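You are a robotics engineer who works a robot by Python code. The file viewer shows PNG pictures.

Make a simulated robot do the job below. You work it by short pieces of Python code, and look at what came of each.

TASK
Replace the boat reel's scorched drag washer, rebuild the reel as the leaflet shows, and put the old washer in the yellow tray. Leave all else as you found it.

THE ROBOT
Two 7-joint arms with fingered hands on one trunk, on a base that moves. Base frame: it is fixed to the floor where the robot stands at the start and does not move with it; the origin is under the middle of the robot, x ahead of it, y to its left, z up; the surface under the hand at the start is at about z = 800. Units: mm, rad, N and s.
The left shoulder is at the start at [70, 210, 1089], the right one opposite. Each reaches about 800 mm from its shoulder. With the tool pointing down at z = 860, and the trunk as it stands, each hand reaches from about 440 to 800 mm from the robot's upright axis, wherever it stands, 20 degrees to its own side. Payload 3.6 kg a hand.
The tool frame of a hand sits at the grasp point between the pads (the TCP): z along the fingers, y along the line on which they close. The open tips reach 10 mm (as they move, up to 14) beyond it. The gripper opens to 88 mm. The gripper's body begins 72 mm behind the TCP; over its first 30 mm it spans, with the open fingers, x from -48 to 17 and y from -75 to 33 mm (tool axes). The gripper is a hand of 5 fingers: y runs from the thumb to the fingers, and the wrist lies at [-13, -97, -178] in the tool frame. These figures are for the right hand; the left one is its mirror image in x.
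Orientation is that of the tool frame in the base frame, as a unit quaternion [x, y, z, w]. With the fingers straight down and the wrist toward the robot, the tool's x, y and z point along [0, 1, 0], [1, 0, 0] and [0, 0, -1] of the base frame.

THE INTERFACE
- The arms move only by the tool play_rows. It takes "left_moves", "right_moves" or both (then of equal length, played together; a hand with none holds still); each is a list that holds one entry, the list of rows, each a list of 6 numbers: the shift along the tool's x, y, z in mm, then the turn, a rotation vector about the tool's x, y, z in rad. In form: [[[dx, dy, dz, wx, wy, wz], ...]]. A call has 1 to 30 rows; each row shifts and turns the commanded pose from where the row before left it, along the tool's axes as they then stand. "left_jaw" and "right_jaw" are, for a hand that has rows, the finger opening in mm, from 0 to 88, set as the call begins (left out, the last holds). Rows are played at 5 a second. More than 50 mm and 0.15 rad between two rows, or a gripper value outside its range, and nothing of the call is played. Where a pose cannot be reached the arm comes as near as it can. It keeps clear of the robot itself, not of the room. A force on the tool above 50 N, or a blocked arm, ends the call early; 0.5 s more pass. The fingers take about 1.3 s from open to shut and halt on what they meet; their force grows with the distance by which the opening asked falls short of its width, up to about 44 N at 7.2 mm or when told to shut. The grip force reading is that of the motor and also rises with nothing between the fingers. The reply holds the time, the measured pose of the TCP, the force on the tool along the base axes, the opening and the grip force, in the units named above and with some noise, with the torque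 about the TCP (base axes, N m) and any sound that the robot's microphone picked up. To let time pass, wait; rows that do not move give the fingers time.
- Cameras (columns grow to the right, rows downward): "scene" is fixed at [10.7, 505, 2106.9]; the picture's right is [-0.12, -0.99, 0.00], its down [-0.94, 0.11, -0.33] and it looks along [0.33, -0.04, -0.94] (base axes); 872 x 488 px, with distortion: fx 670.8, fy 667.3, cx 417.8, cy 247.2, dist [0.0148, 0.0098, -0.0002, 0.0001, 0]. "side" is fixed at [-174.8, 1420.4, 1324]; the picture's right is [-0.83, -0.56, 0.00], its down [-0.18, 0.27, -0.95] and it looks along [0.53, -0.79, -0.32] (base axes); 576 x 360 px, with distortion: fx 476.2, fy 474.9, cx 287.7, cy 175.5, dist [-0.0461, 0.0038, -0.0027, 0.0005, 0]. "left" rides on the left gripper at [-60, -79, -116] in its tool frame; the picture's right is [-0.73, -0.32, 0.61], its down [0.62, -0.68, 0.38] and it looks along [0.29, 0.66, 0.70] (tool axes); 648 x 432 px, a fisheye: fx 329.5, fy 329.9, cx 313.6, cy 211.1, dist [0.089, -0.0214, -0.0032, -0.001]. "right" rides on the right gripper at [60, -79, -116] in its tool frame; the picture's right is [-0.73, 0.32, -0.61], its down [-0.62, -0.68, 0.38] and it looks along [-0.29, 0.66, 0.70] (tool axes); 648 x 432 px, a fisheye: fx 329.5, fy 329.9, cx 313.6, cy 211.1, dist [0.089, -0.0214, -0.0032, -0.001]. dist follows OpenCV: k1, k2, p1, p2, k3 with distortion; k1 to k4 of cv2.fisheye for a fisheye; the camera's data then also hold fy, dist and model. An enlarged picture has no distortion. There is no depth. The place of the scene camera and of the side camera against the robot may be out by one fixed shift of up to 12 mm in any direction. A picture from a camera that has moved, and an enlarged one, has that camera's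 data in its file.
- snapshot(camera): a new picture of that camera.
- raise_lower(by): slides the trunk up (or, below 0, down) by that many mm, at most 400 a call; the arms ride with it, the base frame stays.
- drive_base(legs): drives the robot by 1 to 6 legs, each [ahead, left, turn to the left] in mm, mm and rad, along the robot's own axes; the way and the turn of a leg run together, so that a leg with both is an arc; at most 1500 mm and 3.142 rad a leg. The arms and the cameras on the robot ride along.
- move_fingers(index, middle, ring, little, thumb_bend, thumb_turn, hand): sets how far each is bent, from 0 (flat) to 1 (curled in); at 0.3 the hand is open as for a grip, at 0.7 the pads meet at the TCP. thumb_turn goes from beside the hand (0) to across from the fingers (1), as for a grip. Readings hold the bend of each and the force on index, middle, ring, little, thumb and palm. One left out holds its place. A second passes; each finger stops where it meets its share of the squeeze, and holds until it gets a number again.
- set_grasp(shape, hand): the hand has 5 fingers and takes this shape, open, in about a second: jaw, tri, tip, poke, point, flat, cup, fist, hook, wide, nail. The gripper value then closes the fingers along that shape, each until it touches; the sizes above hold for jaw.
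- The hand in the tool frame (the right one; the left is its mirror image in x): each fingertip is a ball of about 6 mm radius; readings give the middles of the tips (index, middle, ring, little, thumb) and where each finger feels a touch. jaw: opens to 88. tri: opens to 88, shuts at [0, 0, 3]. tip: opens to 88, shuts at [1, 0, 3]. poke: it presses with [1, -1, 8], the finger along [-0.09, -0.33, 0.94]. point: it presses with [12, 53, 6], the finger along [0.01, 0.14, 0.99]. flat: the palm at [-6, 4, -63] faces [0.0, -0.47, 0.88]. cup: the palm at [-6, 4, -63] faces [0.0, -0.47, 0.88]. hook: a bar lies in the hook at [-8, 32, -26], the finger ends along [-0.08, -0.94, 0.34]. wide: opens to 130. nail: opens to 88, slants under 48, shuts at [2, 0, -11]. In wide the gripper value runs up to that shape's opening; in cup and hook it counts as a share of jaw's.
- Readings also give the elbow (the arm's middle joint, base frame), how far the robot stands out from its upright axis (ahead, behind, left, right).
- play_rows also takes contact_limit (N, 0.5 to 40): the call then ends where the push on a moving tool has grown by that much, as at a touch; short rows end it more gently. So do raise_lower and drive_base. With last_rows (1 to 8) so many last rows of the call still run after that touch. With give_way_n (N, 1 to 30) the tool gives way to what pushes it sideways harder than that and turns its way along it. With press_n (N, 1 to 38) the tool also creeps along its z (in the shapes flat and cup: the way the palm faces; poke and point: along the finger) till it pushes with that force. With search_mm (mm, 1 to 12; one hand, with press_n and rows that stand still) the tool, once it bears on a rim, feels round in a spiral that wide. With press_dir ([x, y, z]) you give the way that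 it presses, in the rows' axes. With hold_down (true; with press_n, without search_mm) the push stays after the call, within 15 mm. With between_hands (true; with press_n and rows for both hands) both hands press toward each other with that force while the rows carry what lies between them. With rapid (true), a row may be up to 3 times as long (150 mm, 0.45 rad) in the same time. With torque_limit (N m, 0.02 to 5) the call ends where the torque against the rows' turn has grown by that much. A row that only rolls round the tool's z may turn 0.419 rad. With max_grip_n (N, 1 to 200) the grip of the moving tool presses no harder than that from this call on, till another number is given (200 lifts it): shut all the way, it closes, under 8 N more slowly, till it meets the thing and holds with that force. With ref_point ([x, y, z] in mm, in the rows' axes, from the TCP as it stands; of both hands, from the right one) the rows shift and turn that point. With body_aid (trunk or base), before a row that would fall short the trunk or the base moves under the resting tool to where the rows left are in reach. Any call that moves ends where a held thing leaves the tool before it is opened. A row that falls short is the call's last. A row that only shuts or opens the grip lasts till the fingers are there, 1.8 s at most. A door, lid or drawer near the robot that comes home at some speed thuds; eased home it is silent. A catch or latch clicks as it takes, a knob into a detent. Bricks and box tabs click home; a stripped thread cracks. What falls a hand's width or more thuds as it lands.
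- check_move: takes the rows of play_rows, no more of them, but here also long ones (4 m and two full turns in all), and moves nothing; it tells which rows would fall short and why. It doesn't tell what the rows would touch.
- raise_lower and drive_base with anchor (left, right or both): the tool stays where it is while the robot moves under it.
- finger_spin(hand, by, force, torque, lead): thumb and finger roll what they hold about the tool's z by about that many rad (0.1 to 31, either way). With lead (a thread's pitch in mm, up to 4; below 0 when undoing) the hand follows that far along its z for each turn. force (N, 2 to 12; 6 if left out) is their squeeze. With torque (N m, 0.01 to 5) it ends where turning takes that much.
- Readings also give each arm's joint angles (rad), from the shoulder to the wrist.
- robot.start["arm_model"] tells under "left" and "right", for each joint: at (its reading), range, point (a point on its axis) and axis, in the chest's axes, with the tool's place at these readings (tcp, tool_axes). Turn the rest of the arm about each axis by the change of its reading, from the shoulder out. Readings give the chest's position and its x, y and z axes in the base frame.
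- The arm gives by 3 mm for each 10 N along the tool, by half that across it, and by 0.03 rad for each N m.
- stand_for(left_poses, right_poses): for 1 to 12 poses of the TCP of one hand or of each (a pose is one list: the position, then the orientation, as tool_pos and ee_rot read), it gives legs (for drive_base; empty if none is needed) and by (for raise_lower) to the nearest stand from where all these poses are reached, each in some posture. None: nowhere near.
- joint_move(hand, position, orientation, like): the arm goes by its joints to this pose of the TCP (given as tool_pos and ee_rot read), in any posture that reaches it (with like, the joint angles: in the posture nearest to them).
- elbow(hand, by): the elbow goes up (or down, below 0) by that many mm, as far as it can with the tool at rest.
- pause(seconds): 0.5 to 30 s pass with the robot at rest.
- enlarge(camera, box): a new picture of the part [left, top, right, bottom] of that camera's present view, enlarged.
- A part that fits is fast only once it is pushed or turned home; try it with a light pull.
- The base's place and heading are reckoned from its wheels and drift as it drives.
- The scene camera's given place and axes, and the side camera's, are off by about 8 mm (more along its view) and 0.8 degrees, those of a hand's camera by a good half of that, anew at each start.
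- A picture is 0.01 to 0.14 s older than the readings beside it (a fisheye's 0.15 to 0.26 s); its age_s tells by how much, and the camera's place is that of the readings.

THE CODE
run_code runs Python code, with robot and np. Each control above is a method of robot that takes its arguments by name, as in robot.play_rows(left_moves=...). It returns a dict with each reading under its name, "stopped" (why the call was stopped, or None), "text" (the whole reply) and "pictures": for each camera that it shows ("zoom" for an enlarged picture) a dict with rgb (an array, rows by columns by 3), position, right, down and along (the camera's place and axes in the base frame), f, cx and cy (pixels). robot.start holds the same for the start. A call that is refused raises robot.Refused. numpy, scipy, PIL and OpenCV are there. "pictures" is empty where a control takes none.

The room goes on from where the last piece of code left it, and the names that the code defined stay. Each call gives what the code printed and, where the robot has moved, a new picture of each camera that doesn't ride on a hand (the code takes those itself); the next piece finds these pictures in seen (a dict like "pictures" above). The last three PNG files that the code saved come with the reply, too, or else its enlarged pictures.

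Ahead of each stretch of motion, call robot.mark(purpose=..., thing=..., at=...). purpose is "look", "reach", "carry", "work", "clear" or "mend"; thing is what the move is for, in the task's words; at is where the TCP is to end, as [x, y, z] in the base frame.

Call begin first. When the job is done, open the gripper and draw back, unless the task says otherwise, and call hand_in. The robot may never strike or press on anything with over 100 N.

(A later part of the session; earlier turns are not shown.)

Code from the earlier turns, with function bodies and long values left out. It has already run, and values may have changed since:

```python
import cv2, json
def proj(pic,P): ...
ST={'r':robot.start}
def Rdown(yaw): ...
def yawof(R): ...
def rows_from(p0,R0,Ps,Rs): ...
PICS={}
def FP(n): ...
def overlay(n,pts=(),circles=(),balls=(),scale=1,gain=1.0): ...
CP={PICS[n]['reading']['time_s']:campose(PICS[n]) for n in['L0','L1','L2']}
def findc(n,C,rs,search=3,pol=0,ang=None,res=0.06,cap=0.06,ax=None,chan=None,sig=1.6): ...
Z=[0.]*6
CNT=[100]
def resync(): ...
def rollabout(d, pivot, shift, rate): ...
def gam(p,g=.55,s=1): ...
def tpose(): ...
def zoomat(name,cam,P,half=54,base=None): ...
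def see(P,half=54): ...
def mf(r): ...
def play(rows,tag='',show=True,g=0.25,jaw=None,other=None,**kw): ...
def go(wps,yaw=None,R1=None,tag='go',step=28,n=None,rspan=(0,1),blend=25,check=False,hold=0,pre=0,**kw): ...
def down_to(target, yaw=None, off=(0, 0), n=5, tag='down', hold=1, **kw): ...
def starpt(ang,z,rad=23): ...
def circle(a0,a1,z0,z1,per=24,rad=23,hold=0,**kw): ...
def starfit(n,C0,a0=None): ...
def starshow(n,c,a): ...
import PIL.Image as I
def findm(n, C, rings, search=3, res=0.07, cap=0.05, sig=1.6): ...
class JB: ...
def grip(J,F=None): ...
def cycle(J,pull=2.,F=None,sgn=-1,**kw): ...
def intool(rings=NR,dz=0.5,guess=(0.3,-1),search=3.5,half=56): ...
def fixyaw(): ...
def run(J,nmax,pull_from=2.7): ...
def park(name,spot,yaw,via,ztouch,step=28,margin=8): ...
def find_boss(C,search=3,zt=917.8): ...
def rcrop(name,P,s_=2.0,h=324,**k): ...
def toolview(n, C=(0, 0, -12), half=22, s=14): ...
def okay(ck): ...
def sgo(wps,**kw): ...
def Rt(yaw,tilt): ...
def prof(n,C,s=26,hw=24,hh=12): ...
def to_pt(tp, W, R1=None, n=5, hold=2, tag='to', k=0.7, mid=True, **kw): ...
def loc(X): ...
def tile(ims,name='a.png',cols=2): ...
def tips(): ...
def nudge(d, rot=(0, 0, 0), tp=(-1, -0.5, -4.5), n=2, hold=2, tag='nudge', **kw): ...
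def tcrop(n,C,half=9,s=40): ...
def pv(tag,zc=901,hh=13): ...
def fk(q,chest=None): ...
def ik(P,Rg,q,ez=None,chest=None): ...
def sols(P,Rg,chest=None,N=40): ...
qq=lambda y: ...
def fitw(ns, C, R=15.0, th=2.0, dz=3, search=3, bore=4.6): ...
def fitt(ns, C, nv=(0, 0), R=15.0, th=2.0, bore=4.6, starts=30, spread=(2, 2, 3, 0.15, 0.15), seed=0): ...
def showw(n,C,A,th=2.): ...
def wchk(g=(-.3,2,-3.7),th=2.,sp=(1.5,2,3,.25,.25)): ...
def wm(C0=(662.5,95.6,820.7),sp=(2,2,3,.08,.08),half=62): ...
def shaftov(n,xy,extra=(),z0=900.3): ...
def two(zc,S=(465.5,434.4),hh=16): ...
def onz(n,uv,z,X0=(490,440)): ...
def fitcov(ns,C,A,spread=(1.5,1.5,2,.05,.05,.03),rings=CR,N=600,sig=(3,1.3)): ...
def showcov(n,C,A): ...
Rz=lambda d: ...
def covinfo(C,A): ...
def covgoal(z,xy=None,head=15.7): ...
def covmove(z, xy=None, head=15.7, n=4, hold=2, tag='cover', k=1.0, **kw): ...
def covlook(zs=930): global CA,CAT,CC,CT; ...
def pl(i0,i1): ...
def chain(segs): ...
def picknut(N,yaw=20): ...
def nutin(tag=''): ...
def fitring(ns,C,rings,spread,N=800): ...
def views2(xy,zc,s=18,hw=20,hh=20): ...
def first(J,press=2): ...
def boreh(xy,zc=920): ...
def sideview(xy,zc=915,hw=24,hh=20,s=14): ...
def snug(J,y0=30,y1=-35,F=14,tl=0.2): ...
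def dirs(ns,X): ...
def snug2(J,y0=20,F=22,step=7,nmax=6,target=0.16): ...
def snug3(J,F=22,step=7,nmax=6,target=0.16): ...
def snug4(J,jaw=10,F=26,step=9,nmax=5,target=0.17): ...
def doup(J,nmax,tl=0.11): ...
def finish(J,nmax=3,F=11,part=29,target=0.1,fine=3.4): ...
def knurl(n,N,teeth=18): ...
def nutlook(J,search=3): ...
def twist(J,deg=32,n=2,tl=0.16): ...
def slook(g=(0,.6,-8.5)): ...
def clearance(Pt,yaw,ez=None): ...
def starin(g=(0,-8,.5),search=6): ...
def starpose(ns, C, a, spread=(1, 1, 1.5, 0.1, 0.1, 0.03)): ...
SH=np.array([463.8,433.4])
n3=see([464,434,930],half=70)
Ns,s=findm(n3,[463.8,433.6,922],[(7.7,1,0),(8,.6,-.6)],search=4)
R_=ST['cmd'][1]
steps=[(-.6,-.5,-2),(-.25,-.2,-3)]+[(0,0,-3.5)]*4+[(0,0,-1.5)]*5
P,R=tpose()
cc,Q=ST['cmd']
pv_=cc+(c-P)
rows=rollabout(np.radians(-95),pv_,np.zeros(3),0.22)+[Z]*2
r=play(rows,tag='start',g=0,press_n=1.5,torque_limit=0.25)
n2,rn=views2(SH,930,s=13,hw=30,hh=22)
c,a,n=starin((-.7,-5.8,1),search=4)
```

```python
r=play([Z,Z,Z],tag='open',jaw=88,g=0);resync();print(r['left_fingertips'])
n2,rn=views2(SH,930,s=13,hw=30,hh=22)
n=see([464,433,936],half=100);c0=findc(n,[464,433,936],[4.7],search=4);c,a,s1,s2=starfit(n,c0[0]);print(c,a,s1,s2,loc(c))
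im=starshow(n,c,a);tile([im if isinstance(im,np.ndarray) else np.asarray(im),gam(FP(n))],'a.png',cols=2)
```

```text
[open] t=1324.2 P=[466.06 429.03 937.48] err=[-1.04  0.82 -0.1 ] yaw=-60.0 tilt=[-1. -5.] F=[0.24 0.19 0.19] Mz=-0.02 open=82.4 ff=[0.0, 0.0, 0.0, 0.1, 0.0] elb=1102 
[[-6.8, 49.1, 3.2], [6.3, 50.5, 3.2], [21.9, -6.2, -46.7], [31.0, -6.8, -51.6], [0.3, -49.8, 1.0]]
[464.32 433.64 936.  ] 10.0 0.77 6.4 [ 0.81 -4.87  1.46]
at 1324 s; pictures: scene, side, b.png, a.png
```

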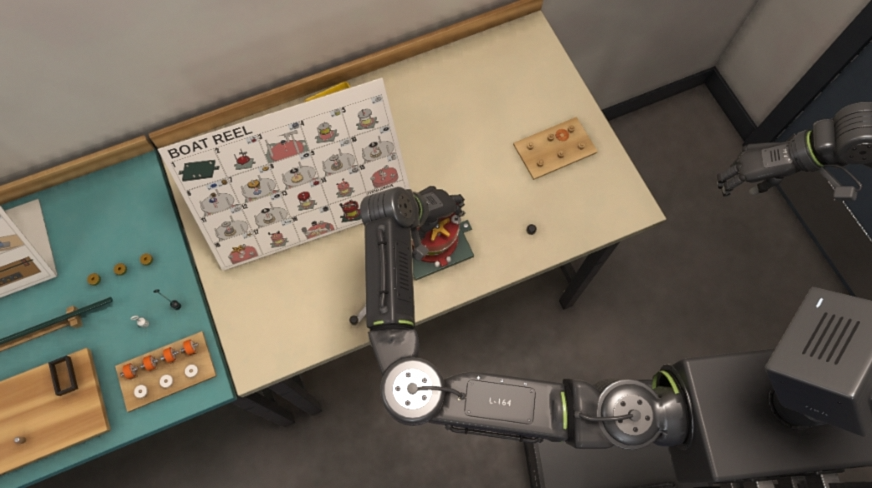

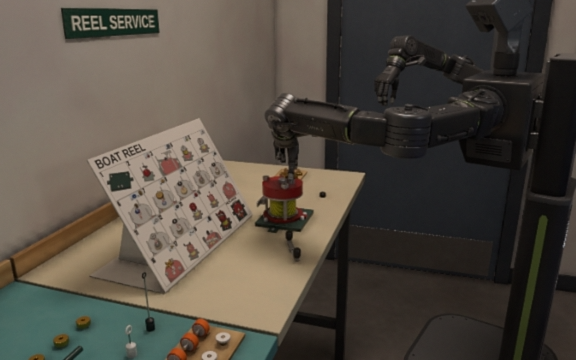

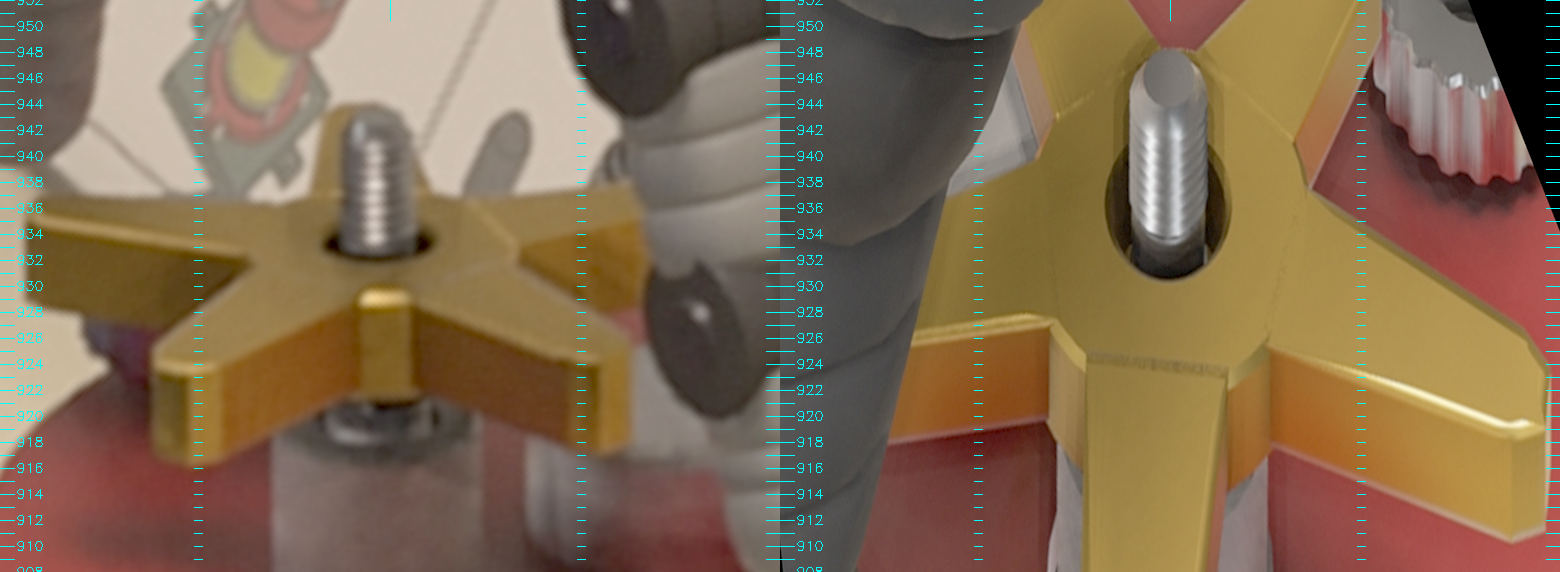

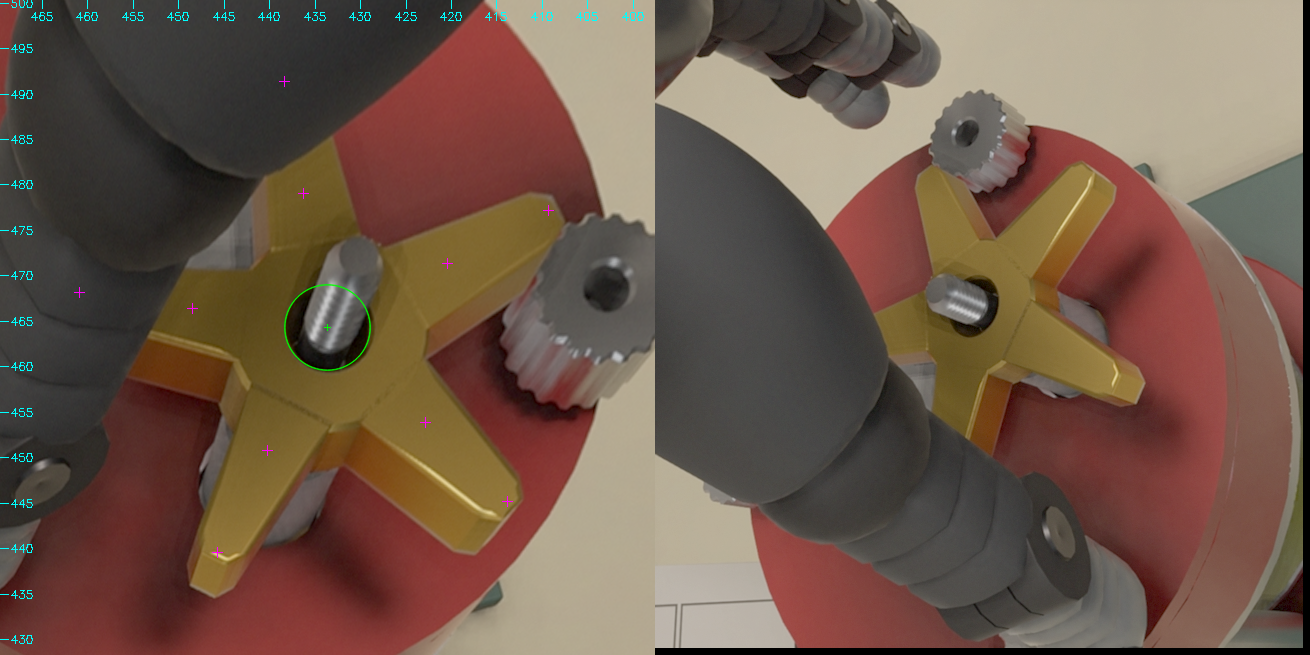

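```python
P,R=tpose();SC=c.copy();R16=Rdown(np.radians(-60));TIPO=np.array([0.3,-50.5,1.0])
print(go([starpt(118,932.7)],R1=R16,check=True),robot.check_move(left_moves=[rows_from(*ST['cmd'],[starpt(x,930) for x in np.arange(118,-243,-30)],[R16]*13)])['text'].split('\n')[0])
r=go([starpt(120,932.7)],R1=R16,n=4,tag='into notch',contact_limit=3)
if not r['stopped']: r=circle(120,-240-10,932.7,931.5,contact_limit=4)
SV=[sideview(SH,930,hw=32,hh=18,s=12)]
I.fromarray(np.hstack(SV)).save('a.png')
```

```text
every row is in reach every row is in reach
[into notch] t=1325.7 P=[477.88 409.44 933.16] err=[ 0.07 -0.23 -0.54] yaw=-59.8 tilt=[-1.  2.] F=[0.8 0.5 0.8] Mz=0.01 open=82.4 ff=[0.0, 0.0, 0.0, 0.0, 0.0] elb=1104 
[circle] t=1332.3 P=[482.29 410.65 931.58] err=[ 0.84 -0.71 -0.92] yaw=-59.9 tilt=[-0.  5.] F=[-2.  -1.6  0.7] Mz=0.09 open=85.3 ff=[0.0, 0.1, 0.1, 0.0, 1.7] elb=1101
at 1333 s; pictures: scene, side, a.png
```

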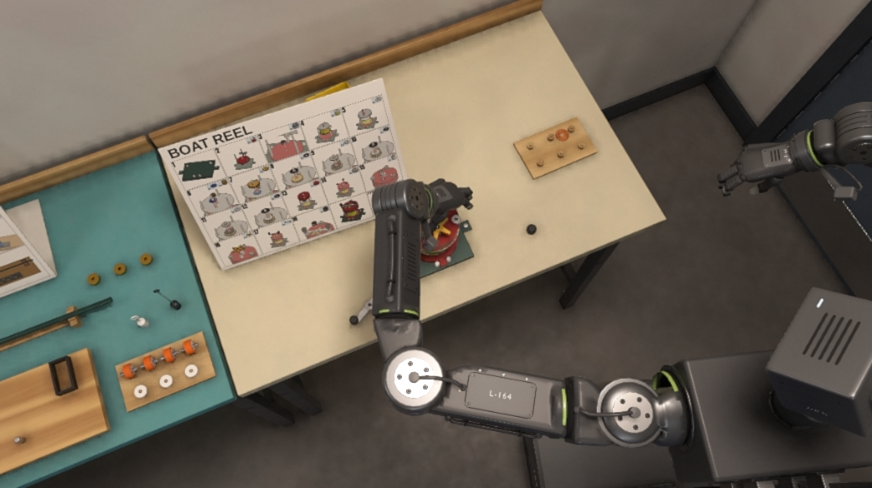

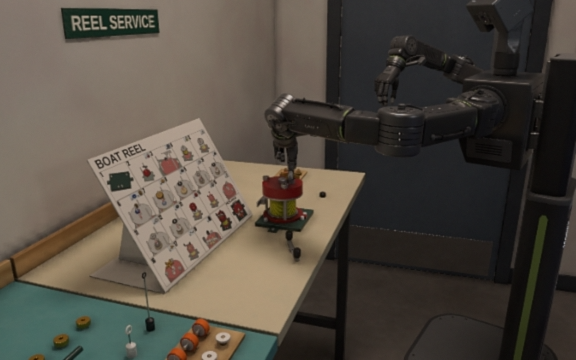

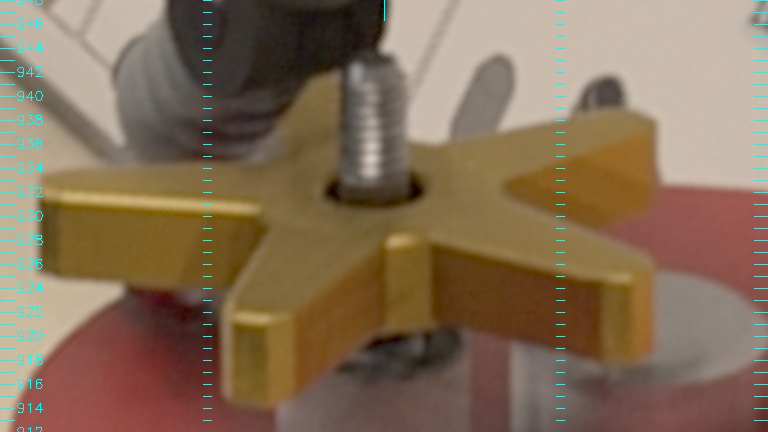

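```python
ANG=-250;zz=931.5
for k in range(2):
    r=circle(ANG,ANG-360,zz,zz-1.25,contact_limit=3.2)
    SV.append(sideview(SH,930,hw=32,hh=18,s=12))
    if r['stopped']: break
    ANG-=360;zz-=1.25
I.fromarray(np.hstack(SV[-2:])).save('a.png')
```

```text
[circle] t=1336.2 P=[501.98 369.88 931.97] err=[ 20.53 -41.49   0.72] yaw=-60.3 tilt=[-2.  7.] F=[ 1.8 -0.9  1.1] Mz=-0.11 open=85.3 ff=[0.0, 0.0, 0.0, 0.0, 3.0] elb=1106 ["stopped in row 8 (left hand): the force on the tool changed by as much as was asked; the commanded pose now lies on the row's line, as far along as the tool got"]
at 1336 s; pictures: scene, side, a.png
```

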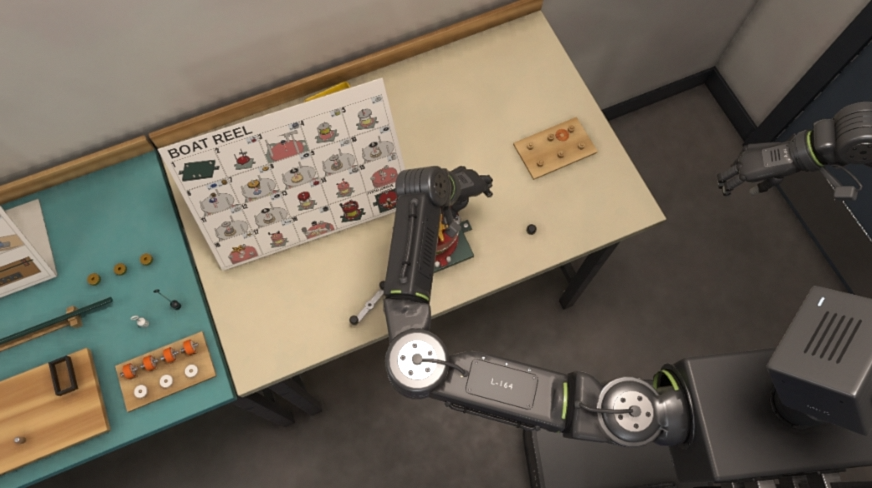

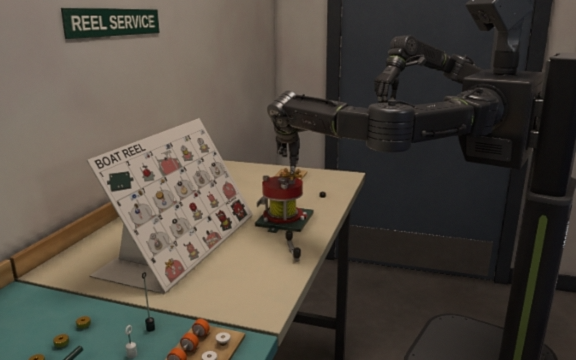

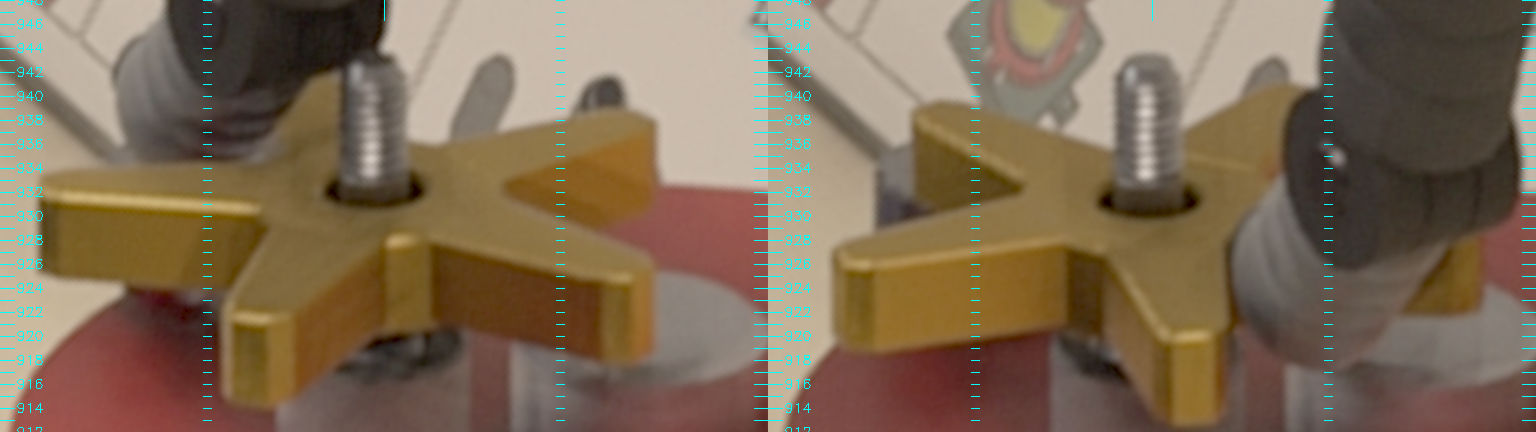

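```python
def thumbang():
    P,R=tpose();t=P+R@TIPO;return np.degrees(np.arctan2(t[1]-SC[1],t[0]-SC[0])),t
a_,t=thumbang();ANG=a_-360;zz=931.0;print(a_,t)
r=circle(ANG,ANG-360,zz,zz-1.25,contact_limit=6);ANG-=360;zz-=1.25
SV.append(sideview(SH,930,hw=32,hh=18,s=12))
I.fromarray(np.hstack(SV[-2:])).save('a.png')
```

```text
-56.88841196762497 [477.2  413.89 931.33]
[circle] t=1342.6 P=[501.83 371.31 929.22] err=[-0.05  0.83 -1.53] yaw=-60.1 tilt=[ 6. -1.] F=[2.5 1.1 0.9] Mz=-0.17 open=85.3 ff=[0.0, 0.0, 0.1, 0.0, 2.7] elb=1101
at 1343 s; pictures: scene, side, a.png
```

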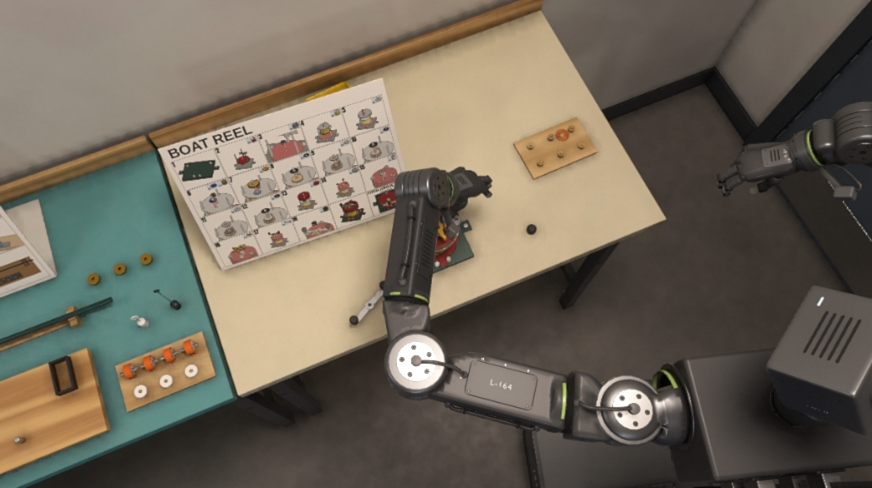

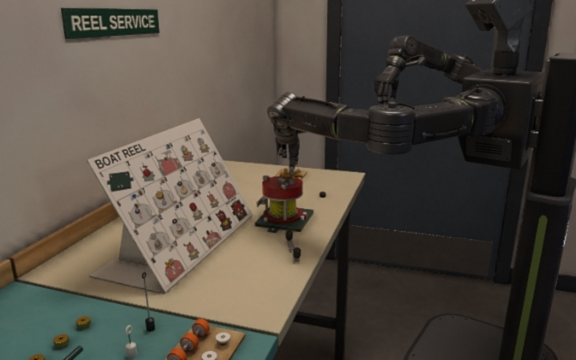

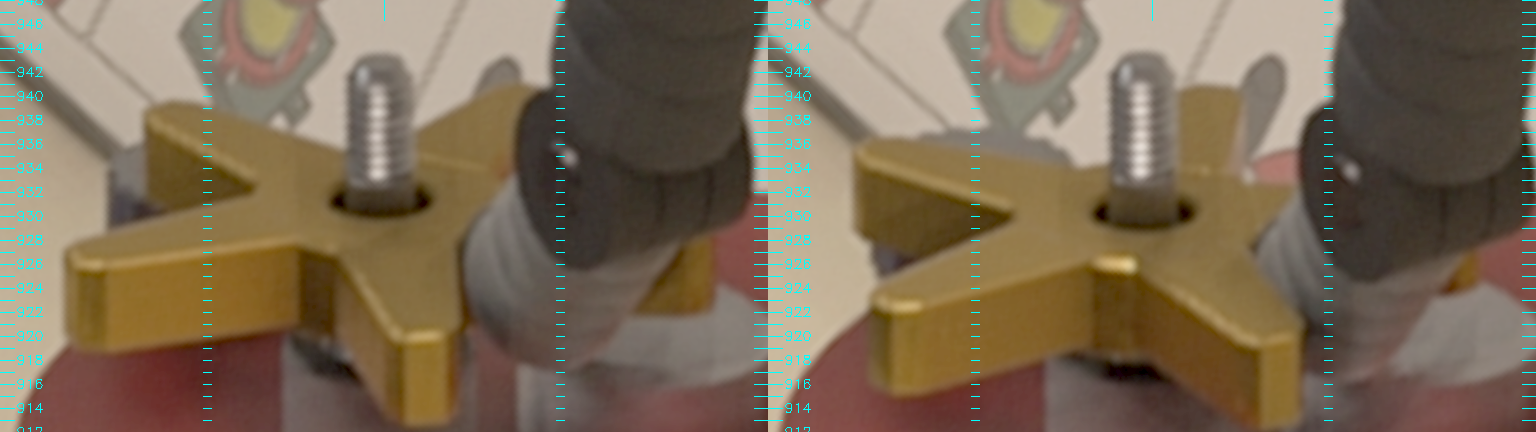

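```python
for k in range(3):
    r=circle(ANG,ANG-120,zz,zz-.42,contact_limit=4.6)
    if r['stopped']: break
    ANG-=120;zz-=.42
    if r['left_finger forces'][4]>4: break
SV.append(sideview(SH,930,hw=32,hh=18,s=12))
I.fromarray(np.hstack(SV[-2:])).save('a.png');print(ANG,thumbang())
```

```text
[circle] t=1345.3 P=[465.9  387.61 928.23] err=[-0.45 -0.89 -2.1 ] yaw=-59.6 tilt=[ 3. -4.] F=[ 0.1 -1.3 -0.6] Mz=0.04 open=85.3 ff=[0.0, 0.0, 0.0, 0.0, 1.4] elb=1099 
[circle] t=1347.8 P=[499.44 411.07 929.05] err=[-0.28  0.81 -0.86] yaw=-59.6 tilt=[ 4. -3.] F=[-0.8  0.8  1. ] Mz=0.03 open=85.3 ff=[0.0, 0.0, 0.1, 0.1, 1.8] elb=1105 
[circle] t=1350.4 P=[501.82 370.67 927.96] err=[-0.06  0.18 -1.53] yaw=-60.2 tilt=[ 4. -3.] F=[2.6 1.  0.1] Mz=-0.2 open=85.3 ff=[0.0, 0.0, 0.0, 0.0, 2.9] elb=1106 
-1136.888411967625 (np.float64(-56.327022168545234), array([476.98, 414.63, 926.71]))
at 1350 s; pictures: scene, side, a.png
```

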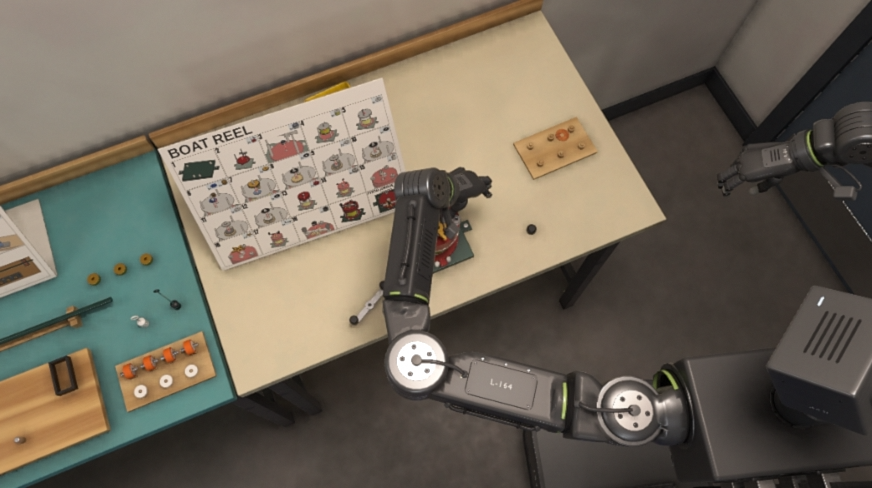

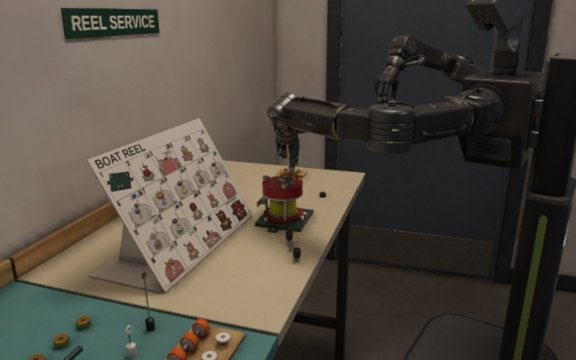

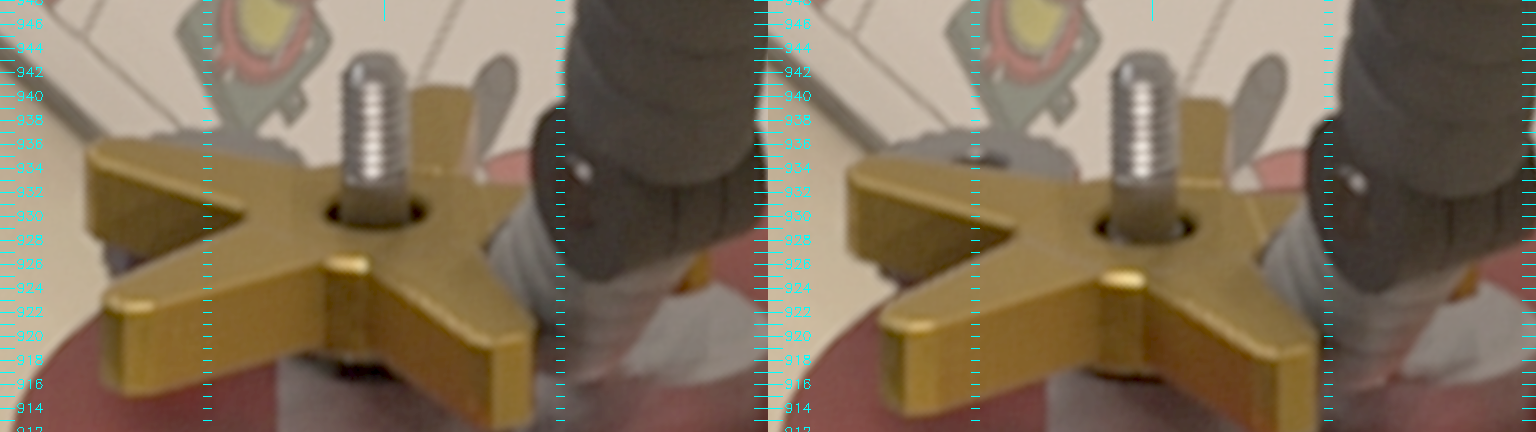

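```python
for k in range(6):
    r=circle(ANG,ANG-60,zz,zz-.1,per=20,contact_limit=3.0)
    if r['stopped']: break
    ANG-=60;zz-=.1
    if r['left_finger forces'][4]>3.6: break
SV.append(sideview(SH,930,hw=32,hh=18,s=12))
I.fromarray(np.hstack(SV[-2:])).save('a.png');print(ANG,thumbang())
n=see([*SC[:2],931],half=100);c0=findc(n,[*SC[:2],931],[4.7],search=4);c,a,s1,s2=starfit(n,c0[0]);print(c,a,s1,s2,loc(c))
im=starshow(n,c,a);tile([im if isinstance(im,np.ndarray) else np.asarray(im),gam(FP(n))],'b.png',cols=2)
```

```text
[circle] t=1352.0 P=[478.25 368.23 927.82] err=[-0.66 -1.01 -1.57] yaw=-60.0 tilt=[ 4. -3.] F=[ 0.  -1.1 -0.4] Mz=0.0 open=85.3 ff=[0.1, 0.0, 0.1, 0.0, 1.3] elb=1101 
[circle] t=1353.2 P=[472.77 372.31 929.03] err=[  6.42 -16.2   -0.26] yaw=-59.9 tilt=[ 3. -2.] F=[ 0.9 -2.6  0.3] Mz=0.01 open=85.3 ff=[0.1, 0.1, 0.0, 0.0, 1.8] elb=1099 ["stopped in row 2 (left hand): the force on the tool changed by as much as was asked; the commanded pose now lies on the row's line, as far along as the tool got"]
-1196.888411967625 (np.float64(-133.5374034974497), array([447.71, 416.15, 927.85]))
[463.9  434.01 931.  ] 54.0 0.77 4.3 [ 23.28 -57.82  -2.14]
at 1353 s; pictures: scene, side, a.png, b.png
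```

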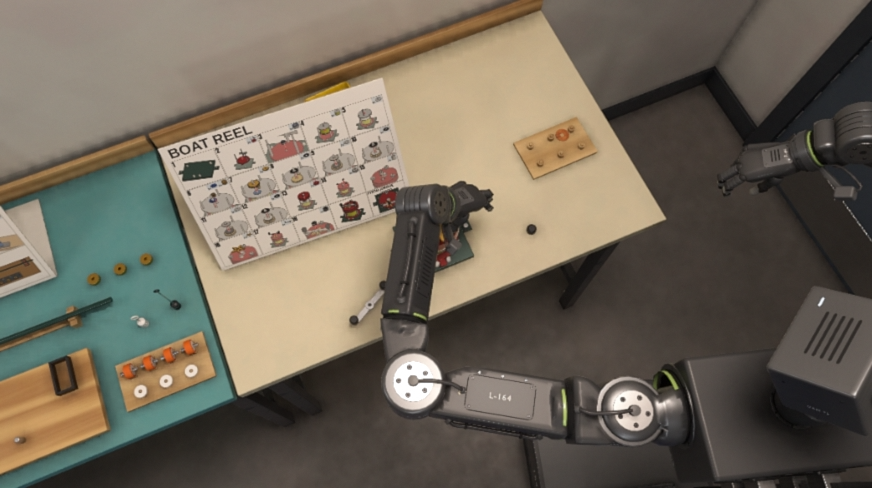

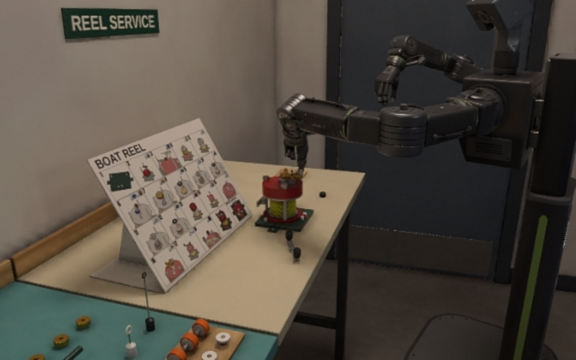

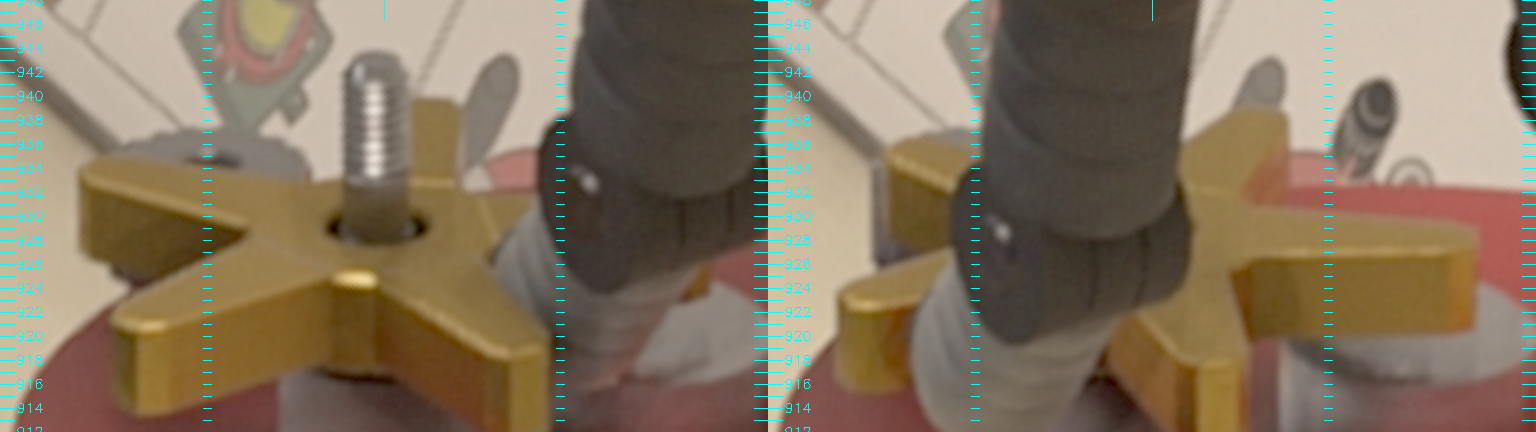

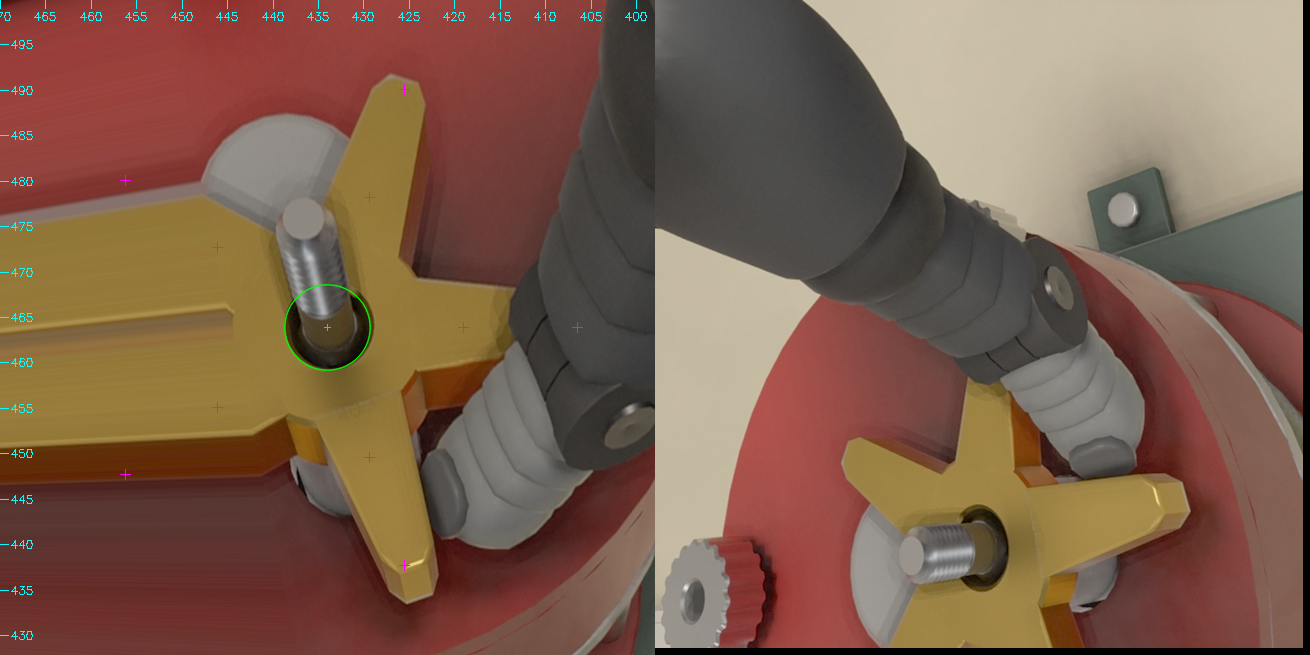

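```python
P,R=tpose();r=ST['r'];print(r['time_s'],P,np.degrees(yawof(R)),r['left_shape'],r['left_opening'],r['left_finger forces'],thumbang())
for k,p_ in PICS.items():
    if not k.startswith('L') or 'reading' not in p_: continue
    t=p_['reading']['time_s']
    if 295<t<318 and t in CP and np.asarray(p_['rgb']).shape[0]==648:
        try:
            c0=findc(k,[464,435,931.5],[4.7],search=5);c_,a_,s1,s2=starfit(k,c0[0]);print(t,k,np.round(c_,1),a_,s1,s2)
        except Exception as e: print(t,k,'-')
```

```text
1353.2 [472.77 372.31 929.03] -59.90482560815788 tri 85.3 [0.1, 0.1, 0.0, 0.0, 1.8, 0.1] (np.float64(-133.5374034974497), array([447.71, 416.15, 927.85]))
296.4 L165 [462.  435.7 931.5] 71.0 0.79 7.5
302.5 L168 [462.7 434.8 931.5] 71.0 0.49 6.0
307.3 L169 [463.4 435.3 931.5] 71.0 0.76 7.4
310.8 L170 [464.  435.6 931.5] 70.5 0.72 5.2
312.3 L172 [466.4 438.  931.5] 6.5 0.75 5.2
312.3 L173 [456.9 439.4 931.5] 71.5 0.09 0.0
313.6 L174 [465.  435.9 931.5] 33.5 0.75 4.3
at 1353 s; pictures: none, as the robot has not moved
```

```python
robot.mark(purpose='work',thing='star',at=[466,395,929])
def starang():
    n=see([*SC[:2],931],half=100);c0=findc(n,[*SC[:2],931],[4.7],search=4);c,a,s1,s2=starfit(n,c0[0]);print('   star',np.round(c,1),a,s1,s2);return c,a,n
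ANG=thumbang()[0];zz=927.8
for k in range(3):
    r=circle(ANG,ANG-20,zz,zz,per=10,hold=2,contact_limit=4.0);c,a,n=starang()
    ANG=thumbang()[0]
    if r['stopped'] or np.linalg.norm(mf(r)[:2])>3.0: break
im=starshow(n,c,a);tile([im if isinstance(im,np.ndarray) else np.asarray(im),gam(FP(n))],'b.png',cols=2)
I.fromarray(sideview(SH,925,hw=36,hh=22,s=12)).save('a.png');print(ANG)
```

```text
[circle] t=1354.3 P=[472.39 373.6  929.06] err=[ 3.67 -5.9   0.26] yaw=-59.8 tilt=[ 4. -3.] F=[ 0.2 -1.7 -0.7] Mz=-0.01 open=85.3 ff=[0.0, 0.1, 0.0, 0.1, 2.4] elb=1100 ["stopped in row 3 (left hand): the force on the tool changed by as much as was asked; the commanded pose now lies on the row's line, as far along as the tool got"]
   star [464.  433.7 931. ] 53.5 0.76 4.9
-136.41714412347062
at 1354 s; pictures: scene, side, b.png, a.png
```

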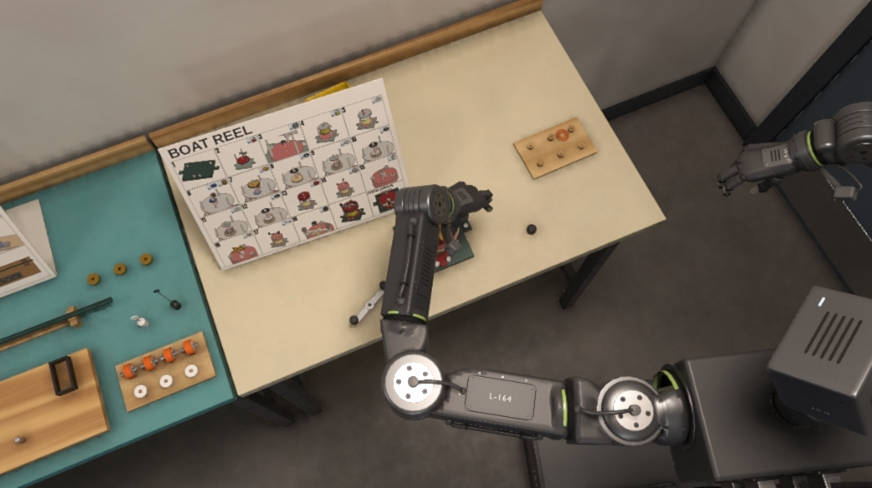

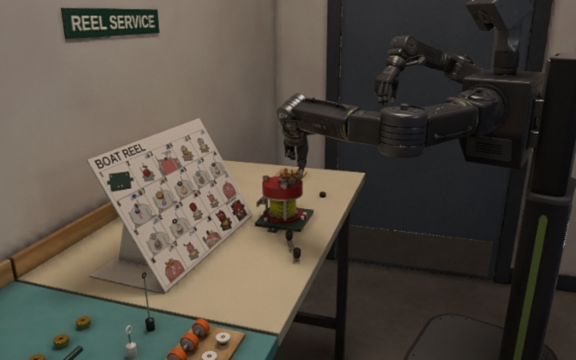

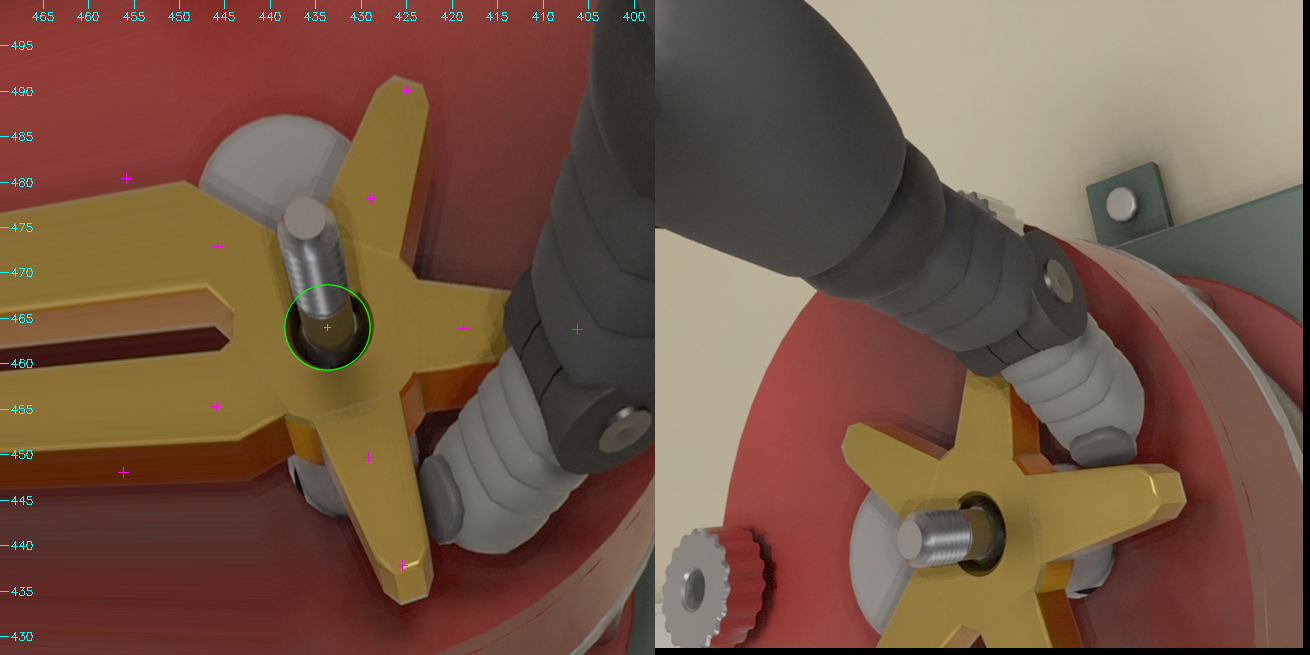

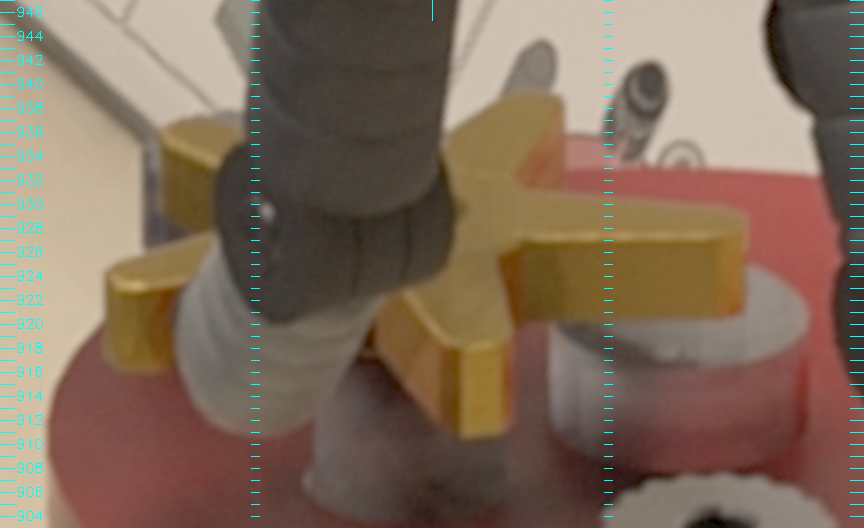

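```python
def depth(k,guess,zs=931.3):
    b=findc(k,[*guess,zs],[4.7],search=5);out=[]
    for dz in np.arange(12,17.01,.1):
        t=findc(k,b[0]+[0,0,dz],np.array([1.9]),search=.25,res=.04);out.append((t[2],dz))
    s,dz=max(out);t=findc(k,b[0]+[0,0,dz],np.arange(1.6,2.3,.1),search=.8,res=.04)
    q=FP(k);d=t[0]-q['position'];u=d[:2]/np.linalg.norm(d[:2]);tn=-d[2]/np.linalg.norm(d[:2])
    dz2=dz+((t[0]-b[0])[:2]@u)*tn
    return b,t,round(dz2,2),round(tn,2)
ims=[]
for k,g in (('L165',(462,435.7)),('L169',(463.4,435.3)),('L170',(464,435.6)),(n,(464,433.7))):
    b,t,dz,tn=depth(k,g);print(k,np.round(b[0],1),b[2],np.round(t[0],1),t[1:],dz,tn)
    im=gam(overlay(k,circles=[(b[0],4.7),(t[0],t[1])]));u=proj(FP(k),b[0]+[0,0,6])[0].astype(int);u=np.clip(u,100,548)
    ims.append(cv2.resize(im[u[1]-100:u[1]+100,u[0]-100:u[0]+100],None,fx=2,fy=2,interpolation=cv2.INTER_CUBIC))
I.fromarray(np.hstack(ims)).save('a.png')
```

```text
L165 [462.1 435.8 931.3] 0.78 [462.  435.6 945.6] (np.float64(1.93), 0.35) 13.99 1.24
L169 [463.5 435.4 931.3] 0.76 [463.1 435.3 946. ] (np.float64(2.0), 0.48) 14.28 1.33
L170 [464.2 435.7 931.3] 0.72 [464.1 435.4 945.7] (np.float64(1.97), 0.48) 14.16 1.03
L580 [463.8 433.7 931.3] 0.76 [463.5 433.4 945.9] (np.float64(2.0), 0.65) 14.21 1.16
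at 1354 s; pictures: a.png
```

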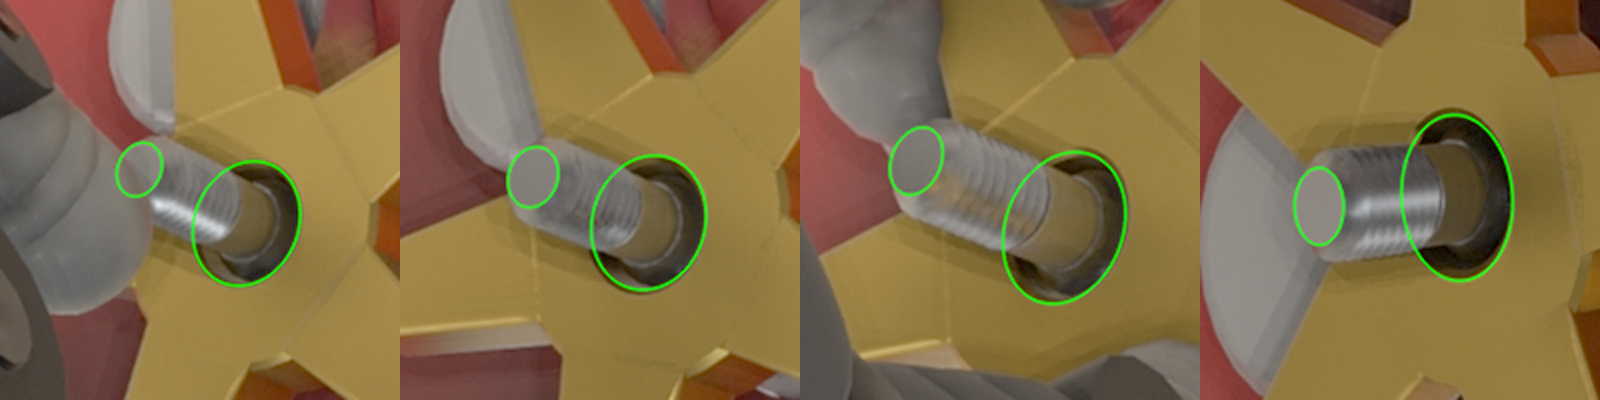

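```python
SC=c.copy();YS=a-72;OS=np.array([.4,-1.5,0]);R1=Rdown(np.radians(YS));G=np.r_[c[:2],0]-R1@OS;G[2]=0
robot.mark(purpose='reach',thing='star',at=[float(G[0]),float(G[1]),931.8])
w0=starpt(-128,933);w1=starpt(-128,958)
r=sgo([w0,w1,G+[0,0,962],G+[0,0,950]],yaw=YS,step=14,hold=2,rspan=(.3,.85),blend=8,jaw=60);print(r['left_joint angles'])
c,a,n=starang();YS=(a+36+18)%72-36-18;print(YS,loc(c))
r=down_to([c[0],c[1],931.8],yaw=YS,off=OS[:2],n=4,hold=2,contact_limit=3)
c,a,n=starang();print(loc(c))
im=starshow(n,c,a);tile([im if isinstance(im,np.ndarray) else np.asarray(im),gam(FP(n))],'b.png',cols=2)
```

```text
[go] t=1358.1 P=[465.19 435.06 949.9 ] err=[-0.1   2.19 -0.1 ] yaw=-18.5 tilt=[-2.  4.] F=[-0.3   0.56  0.02] Mz=-0.02 open=59.0 ff=[0.0, 0.0, 0.0, 0.1, 0.0] elb=1101 
[1.653, 1.618, -1.557, 1.855, 1.644, -1.023, -0.091]
   star [463.8 435.  931. ] 53.5 0.71 8.4
-18.5 [-0.58 -1.22 18.9 ]
[down] t=1359.5 P=[464.71 434.32 932.3 ] err=[-0.46  1.34  0.45] yaw=-18.5 tilt=[-2.  4.] F=[0.15 0.14 0.12] Mz=-0.03 open=59.0 ff=[0.0, 0.0, 0.0, 0.0, 0.0] elb=1097 
   star [464.1 434.4 931. ] 54.5 0.71 7.6
[-0.14 -0.59  1.3 ]
at 1360 s; pictures: scene, side, b.png
```

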